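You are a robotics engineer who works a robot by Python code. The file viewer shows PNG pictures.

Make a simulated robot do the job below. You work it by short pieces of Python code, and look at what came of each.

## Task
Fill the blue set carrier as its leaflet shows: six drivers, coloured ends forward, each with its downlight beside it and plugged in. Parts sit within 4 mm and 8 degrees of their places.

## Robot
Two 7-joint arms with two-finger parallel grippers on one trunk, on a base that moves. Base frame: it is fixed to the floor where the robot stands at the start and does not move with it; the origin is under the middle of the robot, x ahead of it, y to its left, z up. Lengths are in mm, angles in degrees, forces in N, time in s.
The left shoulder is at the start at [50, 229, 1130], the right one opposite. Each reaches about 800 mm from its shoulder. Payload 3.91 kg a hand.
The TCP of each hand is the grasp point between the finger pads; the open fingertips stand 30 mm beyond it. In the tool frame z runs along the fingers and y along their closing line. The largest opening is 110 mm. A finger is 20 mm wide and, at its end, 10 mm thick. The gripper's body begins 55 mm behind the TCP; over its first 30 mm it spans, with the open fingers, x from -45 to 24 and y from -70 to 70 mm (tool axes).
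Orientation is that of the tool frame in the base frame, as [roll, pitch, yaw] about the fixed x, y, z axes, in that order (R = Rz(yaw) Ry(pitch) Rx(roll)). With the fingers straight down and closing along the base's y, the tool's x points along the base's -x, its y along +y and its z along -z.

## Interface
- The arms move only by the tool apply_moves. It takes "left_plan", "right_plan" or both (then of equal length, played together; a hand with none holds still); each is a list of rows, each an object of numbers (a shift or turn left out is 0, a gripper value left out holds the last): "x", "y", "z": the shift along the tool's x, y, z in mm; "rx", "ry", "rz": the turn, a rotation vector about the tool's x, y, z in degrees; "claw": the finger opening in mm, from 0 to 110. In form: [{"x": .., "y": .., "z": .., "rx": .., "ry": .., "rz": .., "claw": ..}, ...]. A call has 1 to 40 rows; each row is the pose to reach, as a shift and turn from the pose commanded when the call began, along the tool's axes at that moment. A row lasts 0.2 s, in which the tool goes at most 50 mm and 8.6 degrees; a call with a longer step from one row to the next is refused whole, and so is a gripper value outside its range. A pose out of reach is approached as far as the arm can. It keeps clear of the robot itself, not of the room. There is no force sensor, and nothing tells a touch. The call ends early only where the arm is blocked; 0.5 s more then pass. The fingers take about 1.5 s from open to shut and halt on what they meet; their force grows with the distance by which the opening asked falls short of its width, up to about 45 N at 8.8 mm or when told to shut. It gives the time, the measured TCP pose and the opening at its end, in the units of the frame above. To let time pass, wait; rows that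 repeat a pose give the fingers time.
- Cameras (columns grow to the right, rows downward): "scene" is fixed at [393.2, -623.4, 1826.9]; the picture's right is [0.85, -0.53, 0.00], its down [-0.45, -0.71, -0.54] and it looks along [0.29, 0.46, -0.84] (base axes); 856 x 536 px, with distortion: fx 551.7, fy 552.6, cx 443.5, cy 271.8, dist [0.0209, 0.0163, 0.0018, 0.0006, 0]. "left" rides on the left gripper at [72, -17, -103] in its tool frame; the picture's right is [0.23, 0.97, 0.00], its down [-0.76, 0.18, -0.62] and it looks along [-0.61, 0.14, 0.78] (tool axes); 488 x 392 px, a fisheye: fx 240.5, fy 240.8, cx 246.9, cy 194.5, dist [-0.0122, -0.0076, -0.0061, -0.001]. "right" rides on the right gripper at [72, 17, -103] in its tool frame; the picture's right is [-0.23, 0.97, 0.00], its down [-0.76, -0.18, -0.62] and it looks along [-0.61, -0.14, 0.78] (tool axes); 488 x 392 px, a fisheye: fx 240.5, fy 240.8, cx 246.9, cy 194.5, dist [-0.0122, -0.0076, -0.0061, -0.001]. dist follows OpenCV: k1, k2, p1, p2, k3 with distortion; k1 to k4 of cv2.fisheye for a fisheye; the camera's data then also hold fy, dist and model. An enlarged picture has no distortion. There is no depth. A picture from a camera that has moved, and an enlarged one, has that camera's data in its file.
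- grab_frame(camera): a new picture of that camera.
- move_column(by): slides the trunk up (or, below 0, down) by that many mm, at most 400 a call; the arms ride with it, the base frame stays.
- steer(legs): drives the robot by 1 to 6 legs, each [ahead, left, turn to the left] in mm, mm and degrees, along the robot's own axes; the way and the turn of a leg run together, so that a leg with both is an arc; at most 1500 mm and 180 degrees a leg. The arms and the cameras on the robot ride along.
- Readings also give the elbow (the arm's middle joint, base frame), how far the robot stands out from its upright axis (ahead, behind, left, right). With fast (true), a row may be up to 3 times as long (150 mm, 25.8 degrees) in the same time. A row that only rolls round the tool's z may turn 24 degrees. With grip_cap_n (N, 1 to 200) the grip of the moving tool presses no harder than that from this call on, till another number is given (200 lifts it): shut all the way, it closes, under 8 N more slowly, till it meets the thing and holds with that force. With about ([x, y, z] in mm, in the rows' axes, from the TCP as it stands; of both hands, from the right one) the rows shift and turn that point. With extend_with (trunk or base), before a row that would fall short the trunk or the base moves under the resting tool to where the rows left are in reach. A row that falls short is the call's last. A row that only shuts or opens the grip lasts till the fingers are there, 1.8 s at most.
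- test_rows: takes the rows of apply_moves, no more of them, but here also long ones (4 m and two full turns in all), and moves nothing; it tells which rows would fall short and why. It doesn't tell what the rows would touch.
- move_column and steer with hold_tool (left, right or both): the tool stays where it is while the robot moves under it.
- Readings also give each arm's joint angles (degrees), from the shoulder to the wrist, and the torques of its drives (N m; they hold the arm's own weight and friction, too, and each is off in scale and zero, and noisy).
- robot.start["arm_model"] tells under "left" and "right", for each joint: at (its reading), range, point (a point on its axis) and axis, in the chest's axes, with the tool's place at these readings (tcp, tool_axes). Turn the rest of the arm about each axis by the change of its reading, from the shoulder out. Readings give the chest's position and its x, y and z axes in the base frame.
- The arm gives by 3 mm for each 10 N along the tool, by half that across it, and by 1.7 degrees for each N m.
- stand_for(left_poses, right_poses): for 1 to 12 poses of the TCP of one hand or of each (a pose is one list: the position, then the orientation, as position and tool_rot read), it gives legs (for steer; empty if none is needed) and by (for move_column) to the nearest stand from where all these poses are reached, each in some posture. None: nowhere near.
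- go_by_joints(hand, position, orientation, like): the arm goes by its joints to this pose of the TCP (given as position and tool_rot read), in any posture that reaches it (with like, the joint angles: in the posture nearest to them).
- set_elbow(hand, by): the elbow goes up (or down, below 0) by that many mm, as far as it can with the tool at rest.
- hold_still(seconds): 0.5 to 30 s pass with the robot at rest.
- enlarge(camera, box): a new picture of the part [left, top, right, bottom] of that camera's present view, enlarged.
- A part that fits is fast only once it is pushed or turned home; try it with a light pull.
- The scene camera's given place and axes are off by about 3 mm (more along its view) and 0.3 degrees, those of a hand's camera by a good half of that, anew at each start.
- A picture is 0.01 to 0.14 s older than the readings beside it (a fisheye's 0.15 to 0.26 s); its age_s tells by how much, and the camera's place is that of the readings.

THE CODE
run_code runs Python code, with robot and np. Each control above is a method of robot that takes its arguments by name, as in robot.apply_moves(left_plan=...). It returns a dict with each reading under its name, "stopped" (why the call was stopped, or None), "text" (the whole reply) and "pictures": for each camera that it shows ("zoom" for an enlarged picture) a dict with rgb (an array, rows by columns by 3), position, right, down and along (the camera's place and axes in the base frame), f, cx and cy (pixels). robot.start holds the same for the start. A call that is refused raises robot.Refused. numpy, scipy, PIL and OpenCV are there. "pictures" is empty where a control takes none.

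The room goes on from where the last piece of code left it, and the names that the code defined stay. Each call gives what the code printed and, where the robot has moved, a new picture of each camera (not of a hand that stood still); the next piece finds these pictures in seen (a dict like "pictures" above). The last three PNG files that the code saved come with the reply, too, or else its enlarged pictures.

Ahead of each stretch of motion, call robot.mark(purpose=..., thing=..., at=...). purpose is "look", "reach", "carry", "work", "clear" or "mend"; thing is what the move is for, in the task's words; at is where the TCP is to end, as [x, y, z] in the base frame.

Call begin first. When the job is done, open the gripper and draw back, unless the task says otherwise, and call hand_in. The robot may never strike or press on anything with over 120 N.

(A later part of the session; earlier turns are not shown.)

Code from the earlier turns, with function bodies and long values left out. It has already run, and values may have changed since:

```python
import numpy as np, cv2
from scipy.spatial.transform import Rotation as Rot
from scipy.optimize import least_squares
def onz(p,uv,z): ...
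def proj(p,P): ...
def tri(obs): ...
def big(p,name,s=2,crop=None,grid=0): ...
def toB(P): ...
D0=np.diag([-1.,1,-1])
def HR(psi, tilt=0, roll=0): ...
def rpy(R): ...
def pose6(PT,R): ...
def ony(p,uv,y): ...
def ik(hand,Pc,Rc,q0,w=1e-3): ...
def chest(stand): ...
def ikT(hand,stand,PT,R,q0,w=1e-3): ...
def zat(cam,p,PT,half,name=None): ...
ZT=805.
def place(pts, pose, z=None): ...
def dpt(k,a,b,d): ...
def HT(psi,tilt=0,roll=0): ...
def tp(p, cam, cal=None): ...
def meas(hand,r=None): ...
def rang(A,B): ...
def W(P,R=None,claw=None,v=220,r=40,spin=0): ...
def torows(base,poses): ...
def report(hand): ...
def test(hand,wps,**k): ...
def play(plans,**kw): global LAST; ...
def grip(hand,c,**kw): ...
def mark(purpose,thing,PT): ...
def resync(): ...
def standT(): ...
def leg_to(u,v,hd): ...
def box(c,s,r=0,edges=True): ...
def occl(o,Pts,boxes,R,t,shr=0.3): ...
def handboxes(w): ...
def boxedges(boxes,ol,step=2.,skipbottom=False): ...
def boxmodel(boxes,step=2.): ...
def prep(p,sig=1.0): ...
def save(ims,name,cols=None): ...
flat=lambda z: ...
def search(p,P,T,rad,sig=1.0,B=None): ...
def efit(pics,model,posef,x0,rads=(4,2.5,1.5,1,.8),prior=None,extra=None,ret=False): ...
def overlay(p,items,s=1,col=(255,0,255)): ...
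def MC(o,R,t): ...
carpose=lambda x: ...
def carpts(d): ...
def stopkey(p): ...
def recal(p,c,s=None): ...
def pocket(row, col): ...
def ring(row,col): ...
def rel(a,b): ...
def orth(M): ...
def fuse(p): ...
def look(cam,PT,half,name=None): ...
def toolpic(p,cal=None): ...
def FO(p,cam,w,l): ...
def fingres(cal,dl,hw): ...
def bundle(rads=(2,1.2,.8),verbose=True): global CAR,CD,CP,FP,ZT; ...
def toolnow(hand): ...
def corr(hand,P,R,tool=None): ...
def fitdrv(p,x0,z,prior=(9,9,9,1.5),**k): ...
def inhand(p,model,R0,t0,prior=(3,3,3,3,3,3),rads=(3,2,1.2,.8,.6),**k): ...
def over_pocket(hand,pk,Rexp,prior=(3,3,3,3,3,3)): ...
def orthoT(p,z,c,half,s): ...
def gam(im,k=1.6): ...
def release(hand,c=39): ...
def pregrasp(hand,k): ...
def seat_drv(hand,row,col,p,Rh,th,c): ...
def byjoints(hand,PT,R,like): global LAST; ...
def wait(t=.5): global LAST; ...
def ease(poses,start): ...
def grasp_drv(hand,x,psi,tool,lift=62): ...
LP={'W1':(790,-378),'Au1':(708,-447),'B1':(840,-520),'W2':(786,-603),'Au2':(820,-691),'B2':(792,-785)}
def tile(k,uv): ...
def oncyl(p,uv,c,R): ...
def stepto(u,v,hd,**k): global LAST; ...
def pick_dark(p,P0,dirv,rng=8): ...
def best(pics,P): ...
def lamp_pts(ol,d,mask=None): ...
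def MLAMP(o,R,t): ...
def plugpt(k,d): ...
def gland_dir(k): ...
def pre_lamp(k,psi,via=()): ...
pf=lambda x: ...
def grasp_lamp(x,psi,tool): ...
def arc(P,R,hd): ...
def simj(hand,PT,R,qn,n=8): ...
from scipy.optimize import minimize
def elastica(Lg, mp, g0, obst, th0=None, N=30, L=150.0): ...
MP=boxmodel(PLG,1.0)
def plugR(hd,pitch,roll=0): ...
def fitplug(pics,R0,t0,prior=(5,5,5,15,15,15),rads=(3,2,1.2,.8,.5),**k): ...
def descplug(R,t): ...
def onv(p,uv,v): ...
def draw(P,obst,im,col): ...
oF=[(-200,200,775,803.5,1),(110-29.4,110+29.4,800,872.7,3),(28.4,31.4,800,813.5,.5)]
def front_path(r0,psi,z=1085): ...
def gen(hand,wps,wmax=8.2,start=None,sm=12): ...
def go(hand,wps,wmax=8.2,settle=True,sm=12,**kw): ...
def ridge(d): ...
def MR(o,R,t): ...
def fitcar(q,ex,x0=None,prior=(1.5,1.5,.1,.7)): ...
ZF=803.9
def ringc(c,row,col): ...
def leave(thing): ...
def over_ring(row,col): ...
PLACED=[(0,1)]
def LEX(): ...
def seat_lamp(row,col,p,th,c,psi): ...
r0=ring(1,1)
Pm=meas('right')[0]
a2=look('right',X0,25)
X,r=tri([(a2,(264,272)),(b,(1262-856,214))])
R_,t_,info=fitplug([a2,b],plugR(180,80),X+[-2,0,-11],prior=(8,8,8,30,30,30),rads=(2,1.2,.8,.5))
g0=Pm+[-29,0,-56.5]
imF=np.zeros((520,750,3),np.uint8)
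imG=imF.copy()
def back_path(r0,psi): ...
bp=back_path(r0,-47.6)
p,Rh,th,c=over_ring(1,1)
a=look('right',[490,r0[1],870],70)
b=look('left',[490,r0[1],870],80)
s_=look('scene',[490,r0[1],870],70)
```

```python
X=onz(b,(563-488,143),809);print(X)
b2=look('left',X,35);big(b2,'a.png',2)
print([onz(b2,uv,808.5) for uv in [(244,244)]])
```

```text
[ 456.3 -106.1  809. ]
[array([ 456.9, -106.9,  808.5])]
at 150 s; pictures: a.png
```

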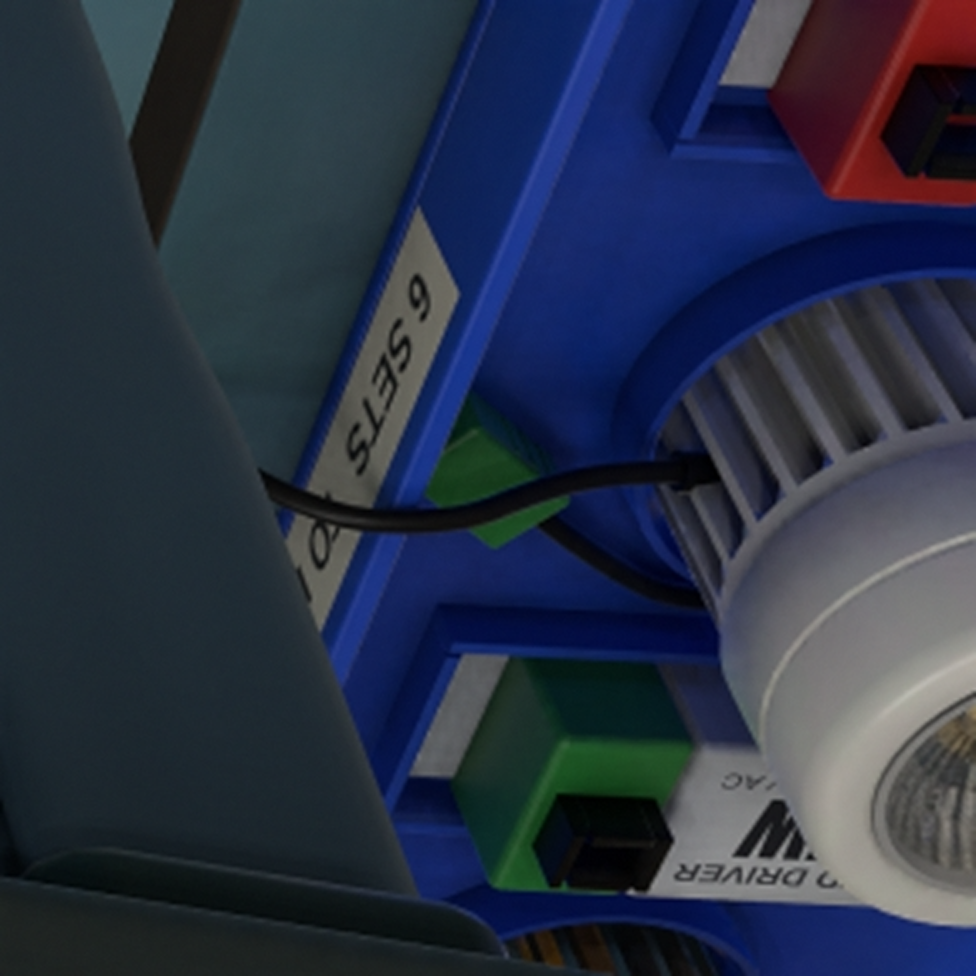

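```python
def elas(Lg,mp,g0,obst,th0,N=30,L=147.5,kc=300):
    ds=L/N;EI=Lg**3;ln=np.r_[np.full(N,ds),np.full(4,29/4)];rad=np.r_[np.full(N-1,1.6),4.6,4.6,4.6,4.6,2.5]
    dl=np.r_[ds/2,np.full(N-1,ds),ds/2];wt=np.r_[np.full(N-1,ds),ds/2,mp*.3,mp*.5,mp*.2,0]
    def EG(th):
        t=np.r_[th[:N],[th[N]]*4];D=np.c_[np.cos(t),np.sin(t)]*ln[:,None];P=g0+np.cumsum(D,0)
        d=np.diff(np.r_[0,th]);e=.5*EI*(d*d/dl).sum()+(wt*P[:,1]).sum();m=EI*d/dl;g=m-np.r_[m[1:],0]
        F=np.c_[0*wt,wt]
        for s0,s1,z0,z1,r in obst:
            dd=P-[(s0+s1)/2,(z0+z1)/2];q=np.abs(dd)-[(s1-s0)/2-r,(z1-z0)/2-r];qp=np.maximum(q,0);nq=np.linalg.norm(qp,axis=1)
            sd=nq+np.minimum(q.max(1),0)-r-rad;n=np.where(nq[:,None]>0,qp/np.maximum(nq,1e-9)[:,None],np.eye(2)[q.argmax(1)])*np.sign(dd)
            pen=np.minimum(sd,0);e+=kc*(pen**2).sum();F=F+2*kc*pen[:,None]*n
        C=np.cumsum(F[::-1],0)[::-1];gt=C[:,0]*-D[:,1]+C[:,1]*D[:,0]
        g=g+np.r_[gt[:N],gt[N:].sum()]
        return e,g,P
    th=th0.copy()
    for it in range(8):
        th=minimize(lambda t:EG(t)[:2],th,jac=True,method='L-BFGS-B',bounds=[(a-.04,a+.04) for a in th],options=dict(maxiter=300)).x
    return np.r_[[g0],EG(th)[2]],th
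thh=np.radians(np.r_[np.linspace(-10,-80,10),[-83]*21])
for Lg,mp in [(52,15),(54,25),(57,40),(62,70)]:
    P_,t2=elas(Lg,mp,np.zeros(2),[],thh);P_,t2=elas(Lg,mp,np.zeros(2),[],t2);print(Lg,mp,P_[30],np.degrees(t2[-1]))
oF=[(110-29.3,110+29.3,700,873,2.7)]
def run(path,Lg=54,mp=25,im=None):
    th=thh;out=[]
    for a_,b_ in zip(path[:-1],path[1:]):
        n=int(np.linalg.norm(np.subtract(b_,a_))/4)+1
        for t in np.arange(1,n+1)/n:
            u_,z_=np.add(a_,np.subtract(b_,a_)*t);P_,th=elas(Lg,mp,np.array([613.7-u_+29.5,z_-56.5]),oF,th)
        s=np.r_[np.arange(31)*147.5/30,147.5+np.arange(1,5)*7.25];fine=np.linspace(0,176,700);Q=np.c_[np.interp(fine,s,P_[:,0]),np.interp(fine,s,P_[:,1])]
        df=np.linalg.norm(Q-[136.6,870.3],axis=1);db=np.linalg.norm(Q-[83.4,870.3],axis=1)
        print(b_,'rear',P_[30],'tilt %.0f'%np.degrees(th[-1]),'front s %.0f gap %.1f'%(fine[df.argmin()],df.min()-4.3),'back s %.0f gap %.1f'%(fine[db.argmin()],db.min()-4.3))
        if im is not None: draw(P_-[0,0],oF,im,(255,255,0))
im=np.zeros((520,750,3),np.uint8)
run([(540,1100),(548,1052),(570,1043),(592,1028),(612,1008),(628,985),(639,960),(643,935),(640,915),(630,895),(620,883),(613.7,873)],im=im)
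save([im],'a.png')
```

```text
52 15 [  53.  -127.4] -83.40298660547407
54 25 [  53.2 -127.1] -83.90270651526522
57 40 [  53.9 -126.5] -84.24131429584145
62 70 [  54.7 -125.8] -84.69563759177065
(548, 1052) rear [148.4 868.4] tilt -84 front s 144 gap 7.3 back s 138 gap 60.1
(570, 1043) rear [143.9 865.2] tilt -73 front s 140 gap 1.1 back s 124 gap 51.8
(592, 1028) rear [145.3 863.9] tilt -60 front s 137 gap -0.1 back s 109 gap 45.1
(612, 1008) rear [147.8 864.7] tilt -43 front s 135 gap -0.8 back s 95 gap 34.1
(628, 985) rear [148.9 868.1] tilt -27 front s 135 gap -0.8 back s 88 gap 21.6
(639, 960) rear [147.9 872.5] tilt -10 front s 137 gap -0.3 back s 85 gap 7.7
(643, 935) rear [147.5 873.7] tilt -5 front s 137 gap -0.2 back s 83 gap -0.0
(640, 915) rear [148.6 872.4] tilt -10 front s 136 gap -0.4 back s 81 gap -0.6
(630, 895) rear [149.6 870.9] tilt -16 front s 135 gap -0.5 back s 78 gap -0.3
(620, 883) rear [149.9 870.2] tilt -19 front s 135 gap -0.3 back s 77 gap -1.0
(613.7, 873) rear [143.  891.6] tilt 2 front s 140 gap 16.7 back s 81 gap -1.0
at 150 s; pictures: a.png
```

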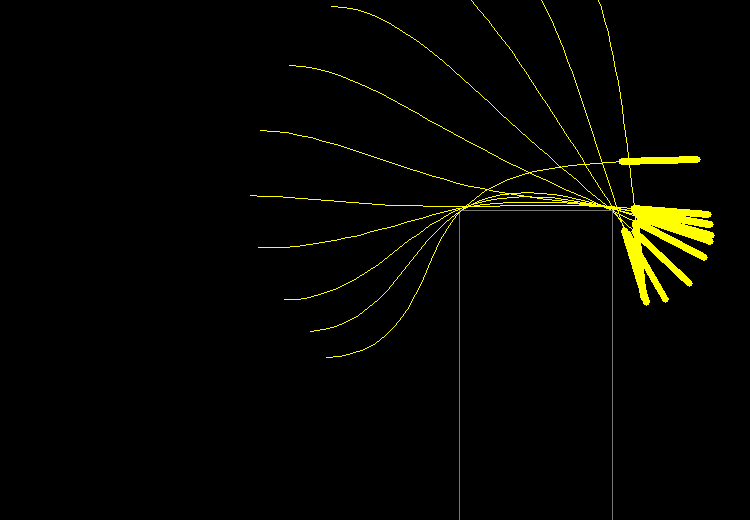

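```python
mark('mend','white downlight',[540,r0[1],1100])
go('right',[W([602,r0[1]-10,950],v=110),W([560,r0[1]-20,1005],v=120),W([535,r0[1]-20,1060],HT(-49),v=120),W([540,r0[1],1102],v=100)],sm=34)
def hangcheck():
    Pm=meas('right')[0];X0=Pm+[-81,0,-180]
    a=look('right',X0,25);b=look('scene',X0,30)
    ims=[]
    for q in (a,b):
        im=q['rgb'].copy();u,v=proj(q,X0);cv2.drawMarker(im,(int(u),int(v)),(255,0,255),0,14,1);ims.append(im)
    save(ims,'a.png');return a,b,X0
a,b,X0=hangcheck();print(X0)
```

```text
right t 153.5 at [ 540.4  -89.7 1103.8] err [0.4 1.9 1.8] [0.05, -0.36, 0.1] w 58.2 q [ 99.  24. -86. 103. -81.  96. -15.] chest z 1216.5
[459.4 -89.7 923.8]
at 154 s; pictures: scene, right, a.png
```

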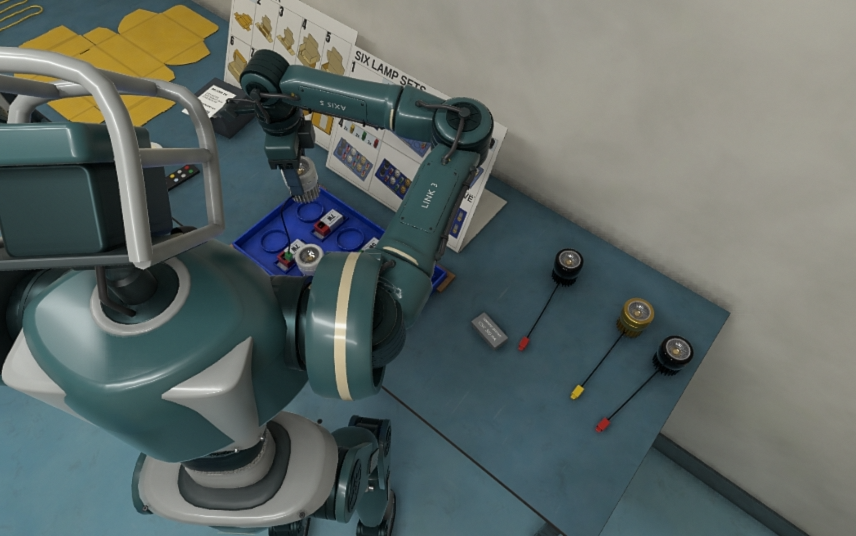

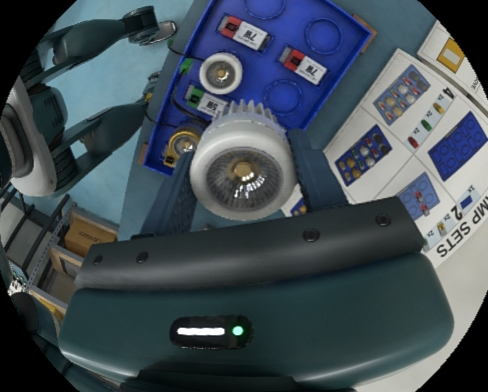

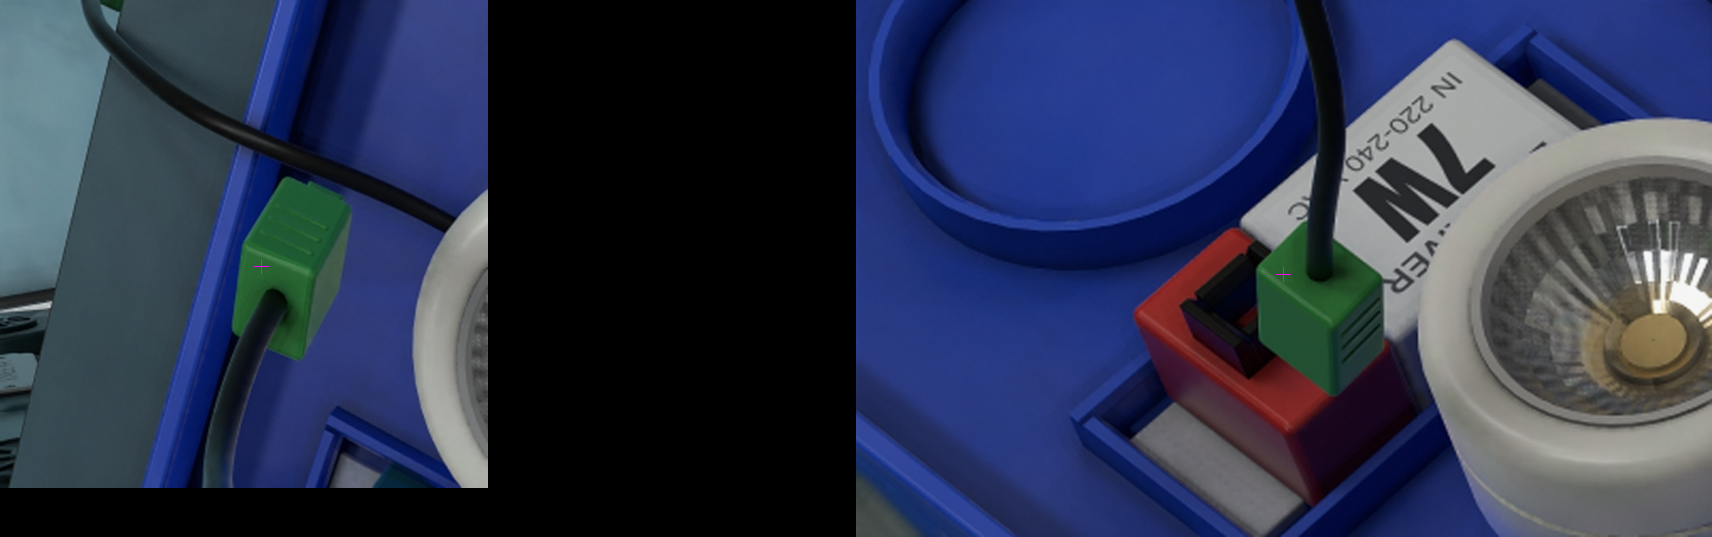

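```python
X,r=tri([(a,(275,304)),(b,(1320-856,271))]);print(X,r)
def pnp_plug(obs,R0,t0):
    # obs: (picture, (sx,sy,sz) body corner, uv)
    pf=lambda x:(Rot.from_rotvec(x[3:]).as_matrix()@R0,np.array(t0)+x[:3])
    def f(x):
        R,t=pf(x);return np.concatenate([(proj(q,t+R@(np.array(s)*[10.8,6.3,4.4]))-uv)/q['f']*np.linalg.norm(t-q['position']) for q,s,uv in obs]+[x[:3]*.01])
    s=least_squares(f,np.zeros(6));print('rms',s.fun.std().round(2));return pf(s.x)
# plug frame hanging: x down, y = -v, z = -u
ob=[(a,(-1,-1,1),(244,245)),(a,(-1,-1,-1),(313,273)),(a,(-1,1,-1),(301,360)),(a,(-1,1,1),(233,332)),(a,(1,-1,1),(286,178)),(a,(1,-1,-1),(351,203)),
    (b,(-1,-1,1),(1259-856,263)),(b,(-1,1,1),(1334-856,317)),(b,(-1,1,-1),(1383-856,277)),(b,(1,1,1),(1334-856,396)),(b,(1,-1,1),(1260-856,342))]
R_,t_=pnp_plug(ob,plugR(180,85),X+[0,0,-11]);print(descplug(R_,t_))
Pm=meas('right')[0]
a3=look('right',Pm+[-55,0,-110],60);b3=look('scene',Pm+[-60,0,-120],95)
save([a3['rgb'],b3['rgb']],'a.png')
```

```text
[462.5 -93.1 924.1] [0.07, 0.07]
rms 0.32
c [461.8 -90.2 914.1] nose [-0.05, 0.26, -0.96] tilt-from-down 15.4 wide [0.1, -0.96, -0.26]
at 154 s; pictures: a.png
```

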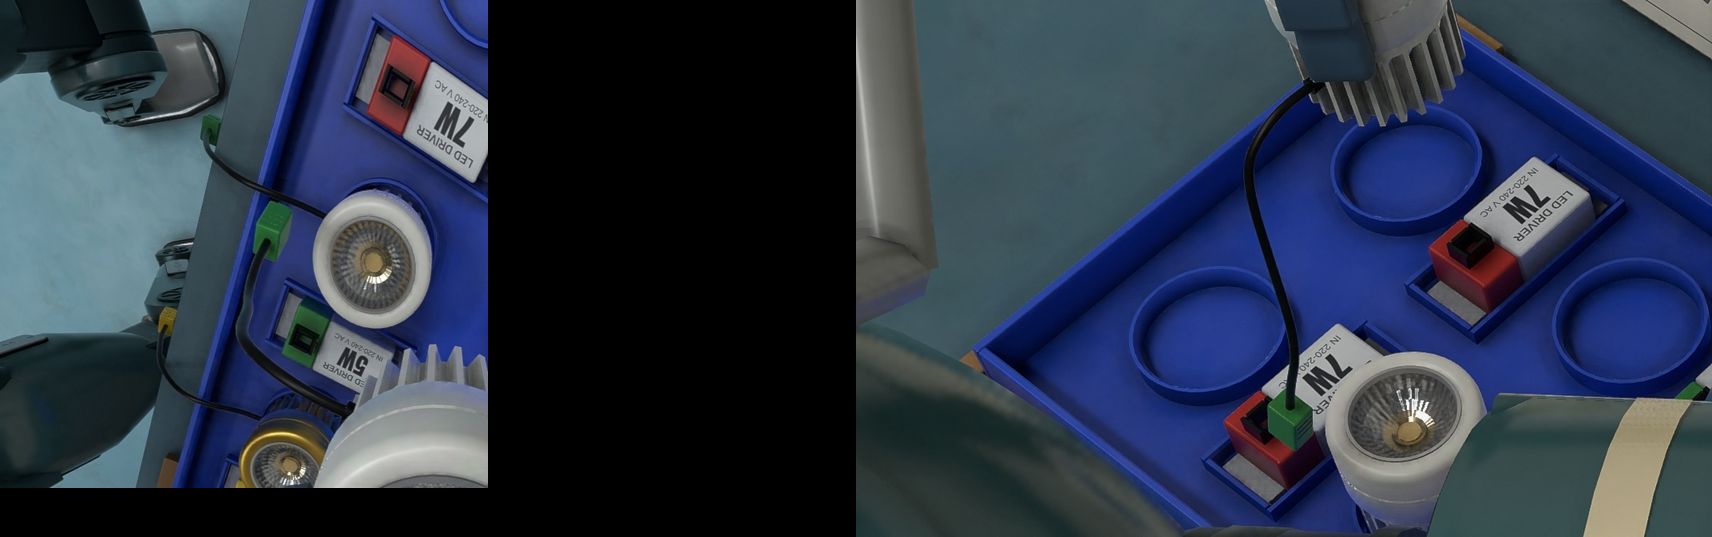

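```python
def curve3(pa,ca,pb,cb):
    cb=np.array(cb,float);s=np.r_[0,np.cumsum(np.linalg.norm(np.diff(cb,axis=0),axis=1))];t=np.linspace(0,s[-1],300);C=np.c_[np.interp(t,s,cb[:,0]),np.interp(t,s,cb[:,1])]
    out=[]
    for uv in ca:
        rs=[tri([(pa,uv),(pb,c)]) for c in C];j=int(np.argmin([r[1][0] for r in rs]));out.append(np.r_[rs[j][0],rs[j][1][0]])
    return np.array(out)
cb=[(x_-856,y_) for x_,y_ in [(1291,403),(1294,360),(1285,310),(1265,245),(1250,185),(1252,150),(1275,115),(1315,88)]]
print(curve3(a3,[(262,248),(253,265),(248,285),(247,310),(241,335),(255,360),(300,390),(350,412)],b3,cb))
print(Pm,r0)
```

```text
[[ 462.1  -95.   928.1    0.3]
 [ 462.2  -99.5  938.9    0. ]
 [ 465.1 -102.6  954.5    0. ]
 [ 473.6  -97.4  994.7    0. ]
 [ 479.3  -92.7 1028.9    0. ]
 [ 486.6  -91.4 1043.9    0.1]
 [ 500.3  -91.2 1049.1    0.1]
 [ 514.5  -91.3 1047.5    0. ]]
[ 540.4  -89.7 1103.8] [613.7 -91.6 811.9]
at 154 s; pictures: none, as the robot has not moved
```

```python
Pm,Rm=meas('right')
p=look('right',Pm+[0,0,-25],50);q=toolpic(p)
for z0 in (68.,69.5):
    Rh,th,im=inhand(p,MLAMP,D0,np.array([-.3,.3,z0]),prior=(3,.3,.1,.01,.01,.01),rads=(1.5,1,.7,.5))
save([overlay(q,[(MLAMP,Rh,th)],2)],'a.png')
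```

```text
in hand t [-0.6 -0.  68.3] rot [-0. -0.  0.] n 79 med 0.05
in hand t [-0.7 -0.  68.4] rot [-0. -0.  0.] n 79 med 0.04
at 154 s; pictures: a.png
```

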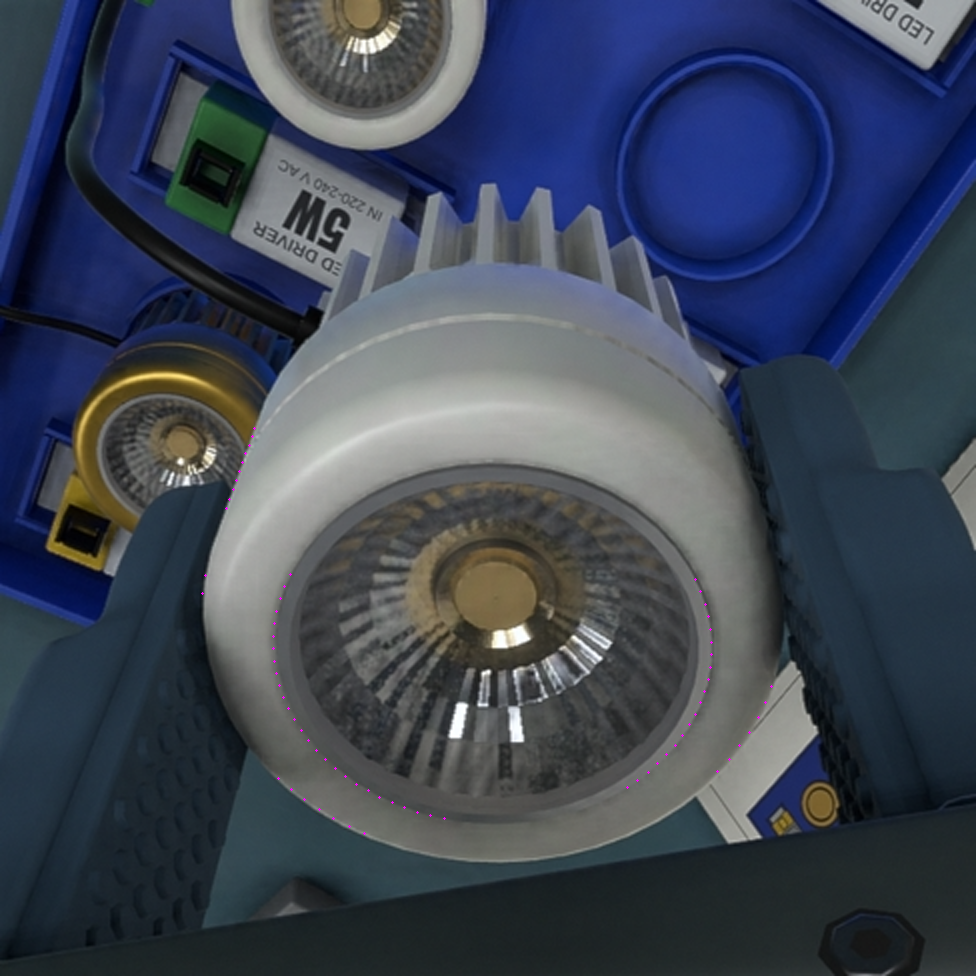

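```python
def wrap_path(r0,psi,dv=0):
    pts=[(547,1053,1),(570,1043,1),(592,1028,1),(612,1008,1),(628,985,.8),(639,960,.5),(642,935,.3),(637,913,.1),(625,897,0),(r0[0],890,0)]
    return [W([u_,r0[1]+dv*f_,z_],HT(psi),v=70 if z_>920 else 45) for u_,z_,f_ in pts]
mark('mend','white downlight',[r0[0],r0[1],ZF+69])
go('right',wrap_path(r0,-53,1.5),sm=14)
a=look('right',[490,r0[1],870],70);b=look('left',[490,r0[1],870],80);s_=look('scene',[490,r0[1],870],70)
save([a['rgb'],b['rgb'],s_['rgb'][:488,180:668]],'b.png')
```

```text
right t 158.9 at [614.8 -91.5 890.7] err [1.1 0.1 0.7] [-0.26, -0.32, 0.2] w 58.2 q [  78.   26.  -98.   89. -101.   77.  -26.] chest z 1216.5
at 159 s; pictures: scene, right, b.png
```

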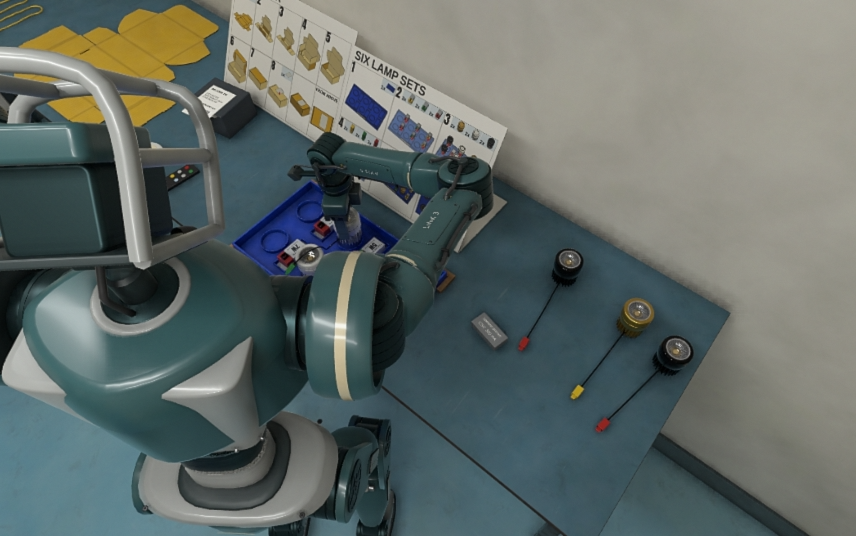

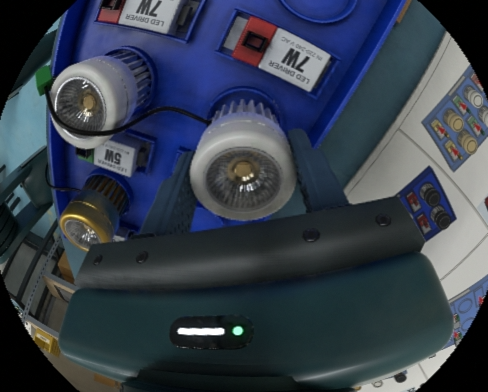

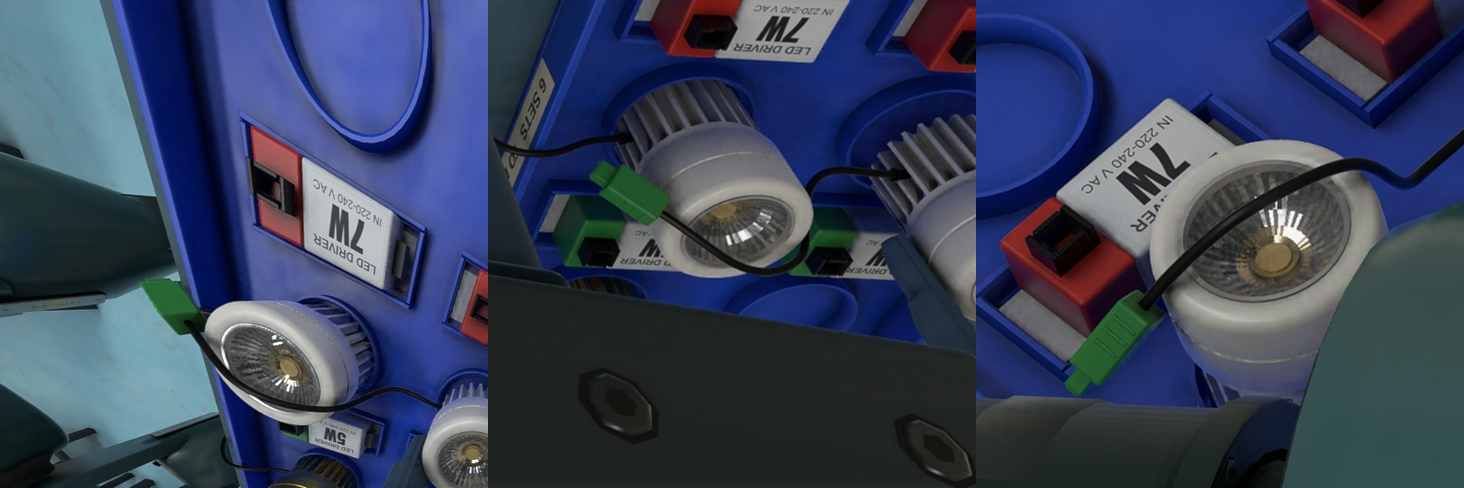

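```python
cb=[(x_-976+180,y_) for x_,y_ in [(1147,303),(1185,262),(1230,222),(1290,183),(1345,164),(1385,174),(1412,183),(1440,158)]]
print(curve3(a,[(190,324),(207,355),(235,385),(275,405),(320,409),(355,401),(390,392)],s_,cb))
def over_ring(row,col):
    r0=ring(row,col);Pm,Rm=meas('right')
    p=look('right',Pm+[0,0,-25],50)
    Rh,th,im=inhand(p,MLAMP,D0,np.array([0,0,68.3]),prior=(3,.3,.15,.01,.01,.01),rads=(2,1.2,.7,.5))
    Pt,Rt=p['tool'];qs=[look('right',r0+Rt@[35,0,0],55),look('right',r0+[75*(1-2*row),20,0],55)]
    c,info=fitcar(qs,[([box([0,0,35],[60,60,72])],Rt@Rh,Pt+Rt@th)]+LEX());print('carrier',c,info)
    save([im,overlay(qs[0],[(MR,*carpose(c))])],'a.png')
    return p,Rh,th,c
p,Rh,th,c=over_ring(1,1)
```

```text
[[469.2 -84.3 872.1   1. ]
 [481.  -90.2 882.1   0. ]
 [496.1 -95.5 889.7   0. ]
 [512.  -98.6 889.9   0. ]
 [527.3 -98.2 880.3   0. ]
 [538.1 -95.8 862.8   0. ]
 [552.  -91.3 841.8   0. ]]
in hand t [-0.6  0.1 68.3] rot [0. 0. 0.] n 79 med 0.06
carrier [ 557.6 -154.8   -0.1  812.5] n 283 med 0.13
at 159 s; pictures: a.png
```

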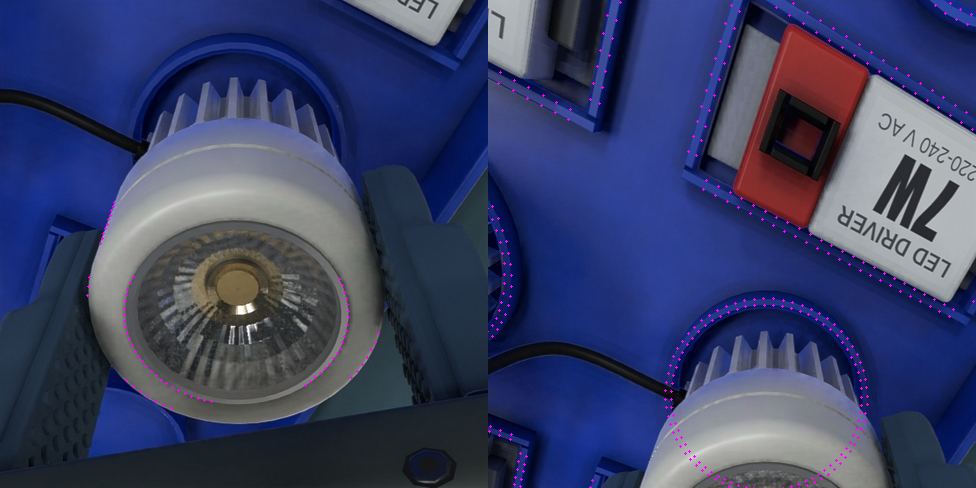

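```python
def seat_lamp(row,col,p,th,c,psi):
    tgt=ringc(c,row,col);tgt[2]=c[3]-7.7
    Rt=HT(psi);off=np.array([th[0],th[1],th[2]+1.0]);Pt=tgt-Rt@off
    P,R=corr('right',Pt,Rt,p['tool'])
    go('right',[W(P+[0,0,13],R,v=45),W(P,R,v=30)])
    Pm,Rm=meas('right');qs=[look('right',tgt+Rm@[35,0,0],55),look('right',tgt+[75*(1-2*row),20,0],55)]
    Pq,Rq=qs[0]['tool'];td=Pq+Rq@off
    c2,info=fitcar(qs,[([box([0,0,35],[60,60,72])],np.eye(3),td)]+LEX())
    e=td-ringc(c2,row,col)+[0,0,8];print('carrier',c2,info,'lamp off',e)
    save([gam(qs[0]['rgb'])],'b.png');return e
e=seat_lamp(1,1,p,th,c,-53)
def drape_view(v,name='a.png'):
    a=look('right',[490,v,880],70);b=look('left',[490,v,880],80);s_=look('scene',[490,v,880],70)
    save([a['rgb'],b['rgb'],s_['rgb'][:488,180:668]],name);return a,b,s_
a,b,s_=drape_view(r0[1])
```

```text
right t 160.4 at [612.9 -89.2 873.4] err [0.2 2.  0.5] [0.06, -0.27, -0.06] w 58.2 q [  76.   25.  -99.   88. -102.   75.  -26.] chest z 1216.5
carrier [ 558.6 -154.1   -0.1  811.7] n 226 med 0.13 lamp off [-0.5  0.4  0.8]
at 160 s; pictures: scene, right, b.png, a.png
```

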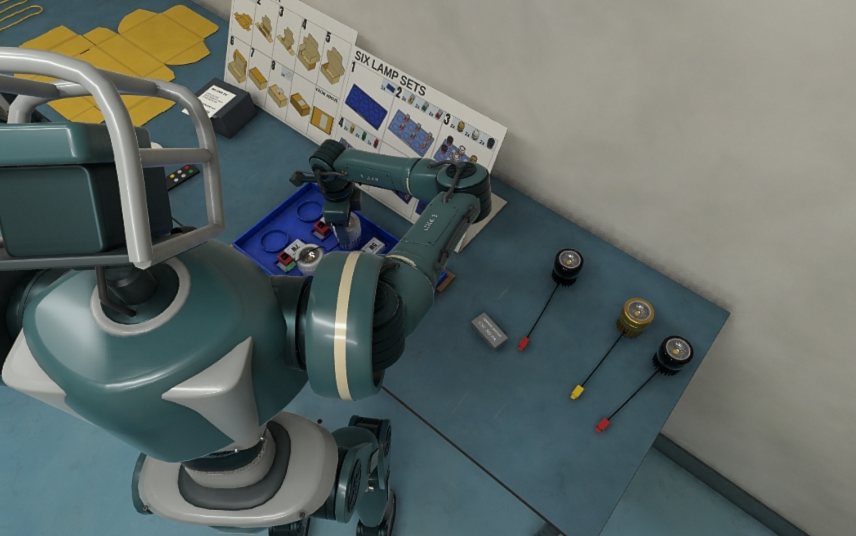

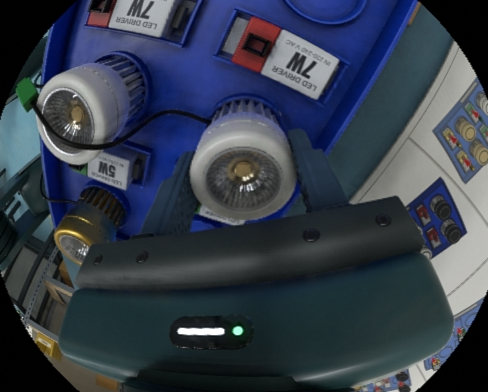

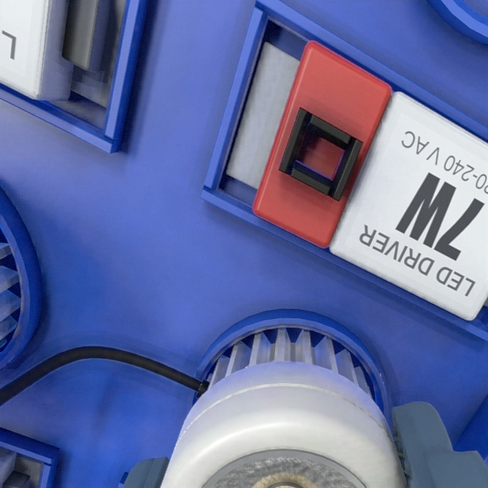

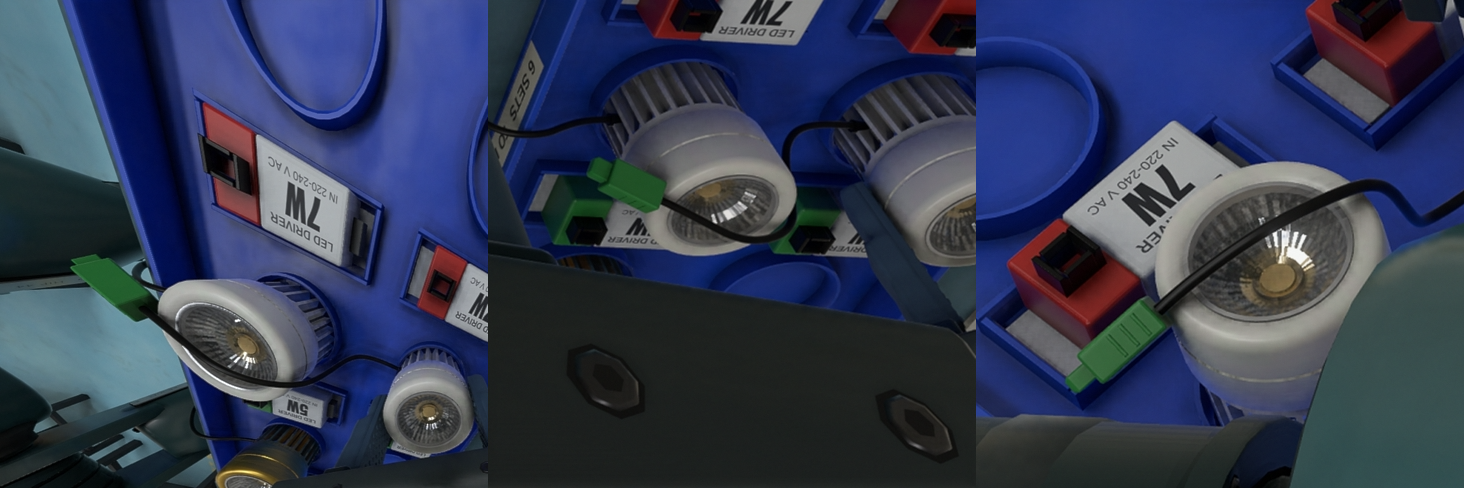

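```python
assert np.abs(e[:2]).max()<2 and e[2]<2.5
PLACED.append((1,1))
Xr,r=tri([(a,(143,305)),(b,(662-488,199)),(s_,(1160-976+180,310))]);Xn,r2=tri([(a,(83,268)),(b,(596-488,168)),(s_,(1075-976+180,384))]);print(Xr,r,Xn,r2)
n=(Xn-Xr)/np.linalg.norm(Xn-Xr);hd=np.degrees(np.arctan2(n[1],n[0]));pit=np.degrees(np.arcsin(-n[2]))
pics=[look(cm,Xr+n*13,24) for cm in ('right','left','scene')]
Rw,tw,info=fitplug(pics,plugR(hd,pit),Xr+n*11,rads=(1.5,1,.7,.5));print(descplug(Rw,tw),info)
save([overlay(q,[(MP,Rw,tw)])[:488,-488-180*(q['cam']=='scene'):][:,:488] for q in pics],'b.png')
via=leave('white downlight')
mark('reach','black downlight',[*LP['B1'],ZT+69])
p,x=pre_lamp('B1',-84,via+[W([720,-330,955],HT(-60))])
r0=ring(0,0);P=np.array([x[0],x[1],869.])
test('right',[W(P)]+arc(P,HT(-84),186)+[W([620,-250,1125],v=190),W([540,-30,1125],HT(-90.5),v=190)]+front_path(r0,-90.5)+[W([r0[0],r0[1],872])])
```

```text
[473.1 -83.5 874.2] [1.67, 0.92, 1.49] [446.9 -78.7 866. ] [1.42, 1.57, 0.72]
c [462.2 -81.1 870.8] nose [-0.91, 0.23, -0.34] tilt-from-down 70.0 wide [-0.19, -0.97, -0.14] n 237 med 0.14
right t 161.0 at [612.8 -89.  873.6] err [0.1 2.2 0.7] [0.02, -0.05, -0.06] w 68.5 q [  76.   25.  -99.   87. -102.   75.  -26.] chest z 1216.5
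right t 164.6 at [ 838.5 -521.2  918.7] err [1.2 1.4 1.3] [0.02, -0.2, 0.0] w 77.4 q [ 76.  82. -93.  79. -89.  72. -63.] chest z 1213.2
B1 [ 837.3 -522.6] [ 838.2 -521.9  800.1] n 136 med 0.05
38 rows: every row is in reach
at 165 s; pictures: scene, right, b.png, a.png
```

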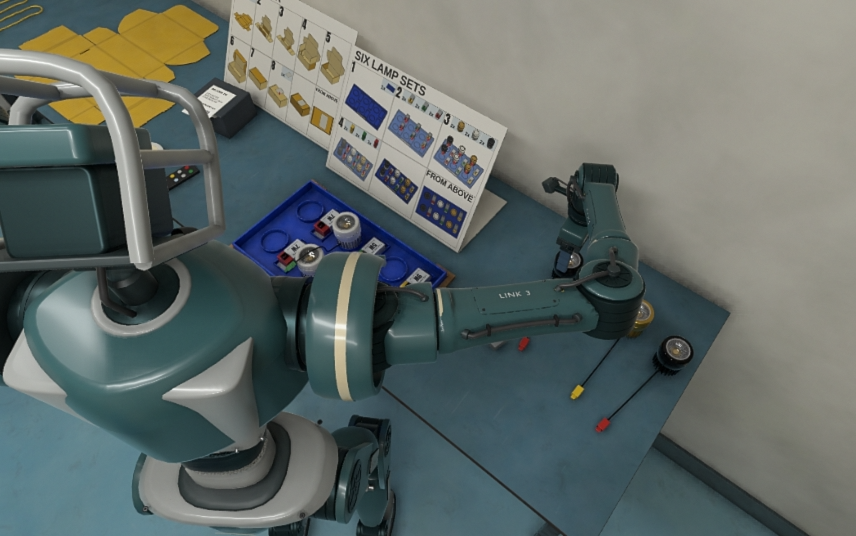

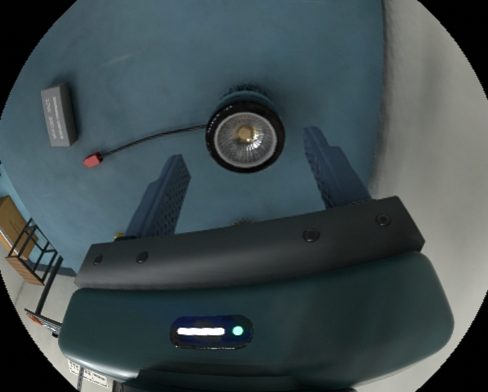

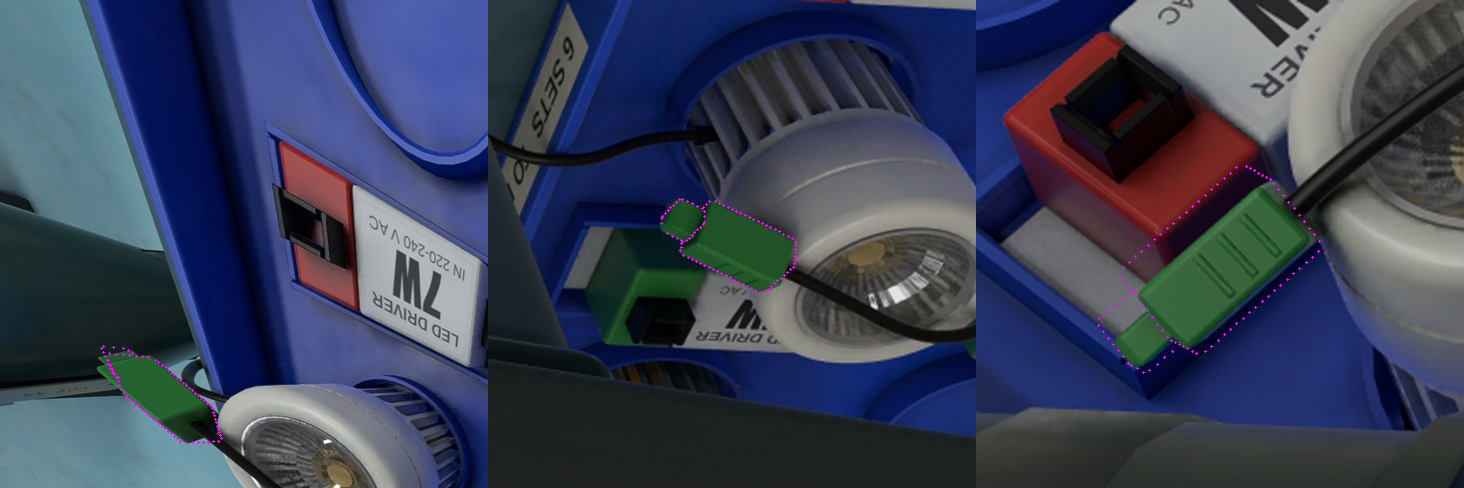

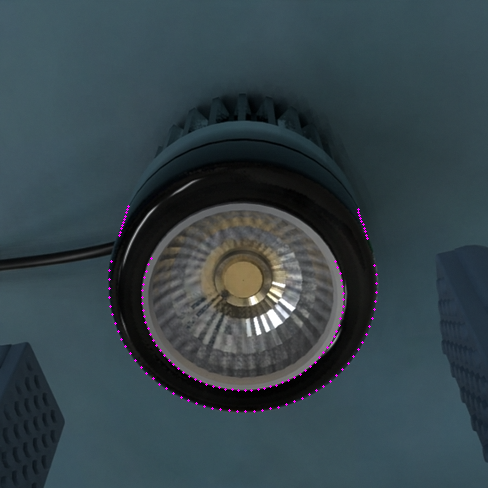

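```python
P,R=grasp_lamp(x,-84,p['tool'])
mark('carry','black downlight',[r0[0],r0[1],ZF+69])
def front_path(r0,psi,z=1085):
    return [W([466,r0[1],z-15],HT(psi),v=170),W([462,r0[1],1010],v=120),W([468,r0[1],955],v=120),W([r0[0]-6,r0[1],910],v=110),W([r0[0],r0[1],892],v=70)]
go('right',arc(P,R,186)+[W([620,-250,1125],v=200),W([540,-30,1125],HT(-90.5),v=200)]+front_path(r0,-90.5,1105),sm=34)
p,Rh,th,c=over_ring(0,0)
```

```text
right t 165.7 at [ 838.3 -522.2  868.3] err [-0.2  1.1  0.7] [-0.3, -0.06, 0.13] w 74.8 q [ 70.  78. -95.  74. -87.  65. -64.] chest z 1213.2
right t 167.0 at [ 839.  -522.6  868.3] err [0.5 0.7 0.7] [-0.3, -0.06, 0.13] w 58.1 q [ 70.  78. -95.  74. -87.  65. -65.] chest z 1213.2
right t 174.9 at [504.3  38.6 893.3] err [0.4 0.2 1.3] [0.1, -0.0, 0.1] w 58.4 q [ 78.  -3. -99.  68. -98.  78.  19.] chest z 1212.9
in hand t [ 1.6  0.  68.3] rot [-0. -0.  0.] n 89 med 0.03
carrier [ 559.2 -155.    -0.1  813.1] n 195 med 0.06
at 175 s; pictures: scene, right, a.png
```

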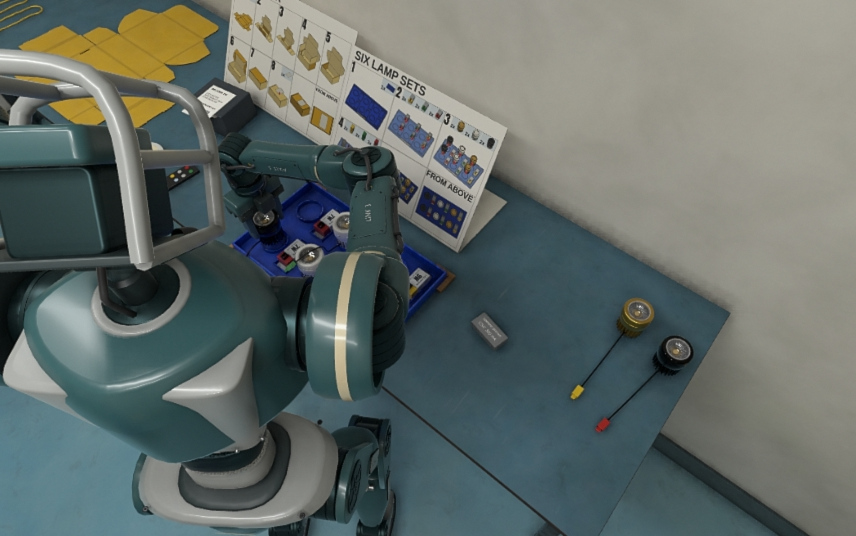

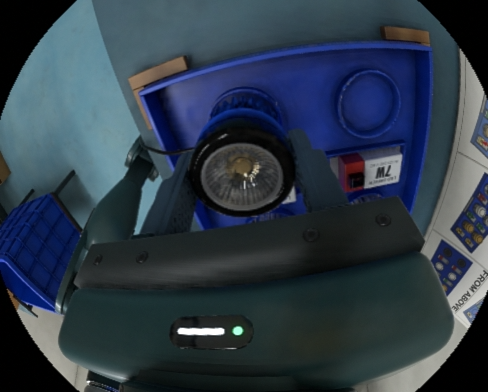

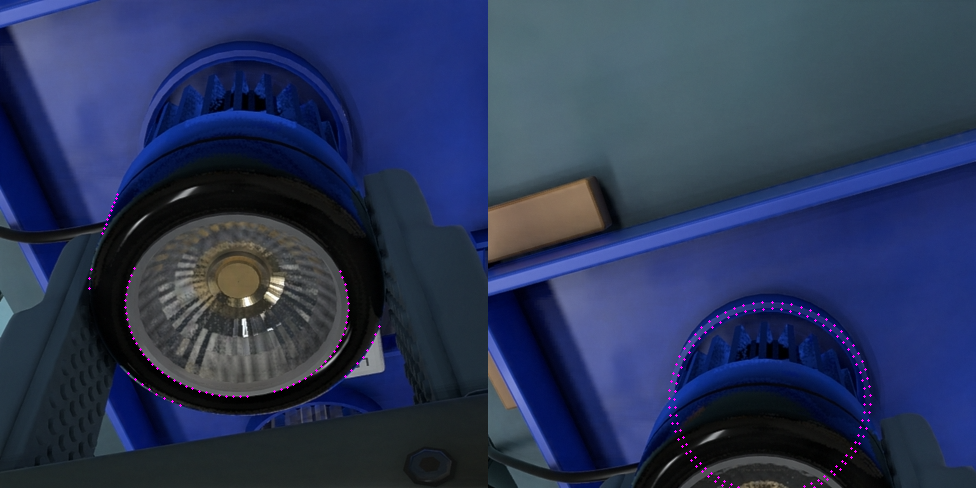

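```python
e=seat_lamp(0,0,p,th,c,-90.5)
assert np.abs(e[:2]).max()<2 and e[2]<2.5
PLACED.append((0,0))
via=leave('black downlight')
mark('reach','black downlight',[*LP['B2'],ZT+69])
p,x=pre_lamp('B2',-70,via+[W([560,-20,975],v=240),W([700,-420,975],HT(-70),v=260)])
r0=ring(1,0);P=np.array([x[0],x[1],869.])
test('right',[W(P)]+arc(P,HT(-70),169)+[W([670,-420,1115],v=200),W([650,-80,1125],HT(-59.2),v=200),W([545,r0[1],1102],v=150)]+wrap_path(r0,-59.2)+[W([r0[0],r0[1],872])])
```

```text
right t 176.4 at [505.1  36.6 872.5] err [ 0.8  0.3 -0.8] [0.22, -0.04, 0.21] w 58.4 q [  77.   -3. -101.   67.  -99.   76.   19.] chest z 1212.9
carrier [ 559.7 -154.7   -0.   811. ] n 184 med 0.06 lamp off [ 0.4 -0.8  1.1]
right t 177.0 at [505.1  36.6 872.6] err [ 0.8  0.3 -0.7] [0.12, -0.04, -0.19] w 68.4 q [  77.   -3. -100.   67.  -99.   76.   19.] chest z 1212.9
right t 182.1 at [ 788.9 -786.9  917.8] err [-1.1  0.8  0.4] [0.01, -0.32, 0.0] w 77.0 q [  84.   99. -110.   56.  -74.   69. -120.] chest z 1212.4
B2 [ 790.  -787.7] [ 791.1 -786.5  799.5] n 135 med 0.07
55 rows: every row is in reach
at 182 s; pictures: scene, right, b.png, a.png
```

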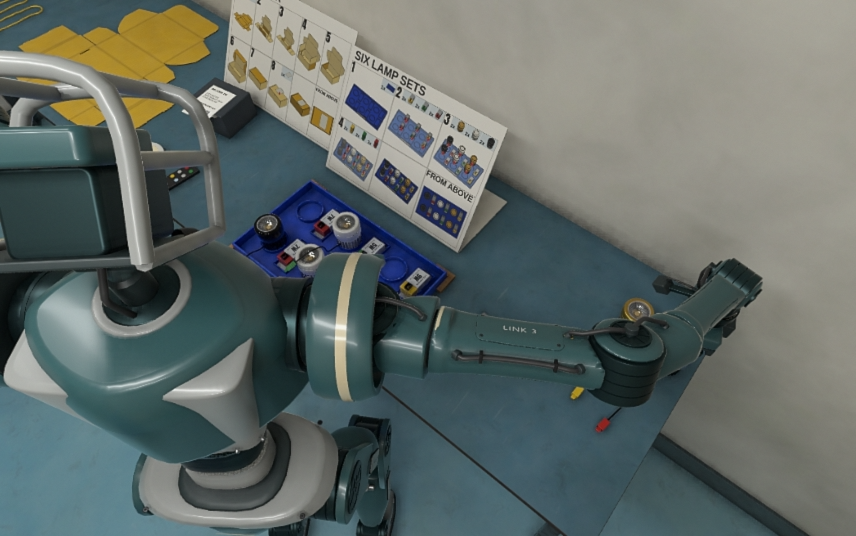

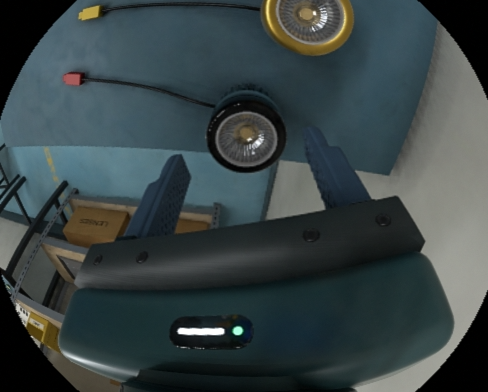

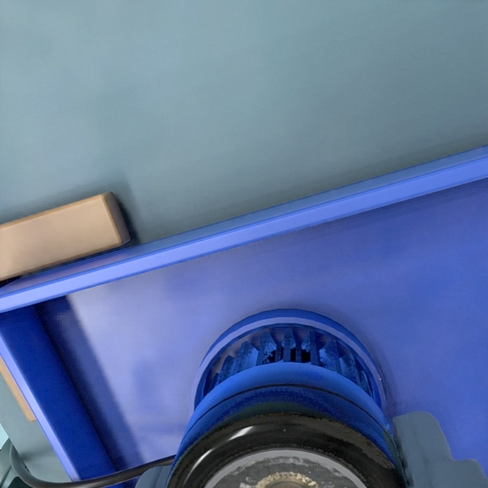

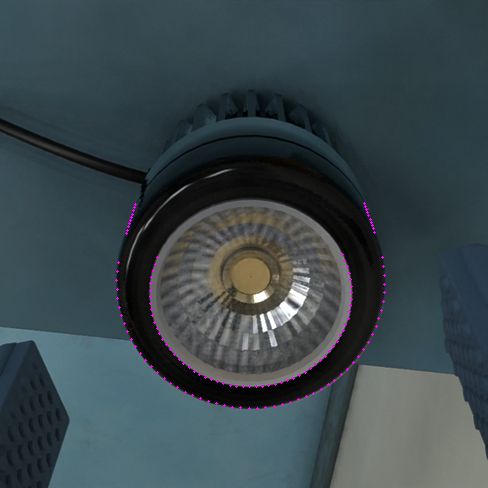

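```python
P,R=grasp_lamp(x,-70,p['tool'])
mark('carry','black downlight',[r0[0],r0[1],ZF+69])
go('right',arc(P,R,169)+[W([670,-420,1115],v=210),W([650,-80,1125],HT(-59.2),v=210),W([542,r0[1],1102],v=150)],sm=34)
a,b,X0=hangcheck();print(X0)
```

```text
right t 183.5 at [ 791.5 -787.6  869.1] err [-0.7 -0.   1. ] [0.04, -0.23, -0.1] w 74.0 q [  79.   92. -121.   49.  -60.   60. -125.] chest z 1212.4
right t 184.9 at [ 791.5 -787.8  869.1] err [-0.7 -0.3  1. ] [0.04, -0.23, -0.1] w 57.7 q [  79.   92. -121.   49.  -60.   60. -125.] chest z 1212.4
right t 192.0 at [ 542.3   39.9 1101.8] err [ 0.3  1.5 -0.2] [0.09, 0.05, -0.2] w 57.7 q [ 96.   0. -84.  68. -87.  98. -17.] chest z 1212.9
[461.3  39.9 921.8]
at 192 s; pictures: scene, right, a.png
```

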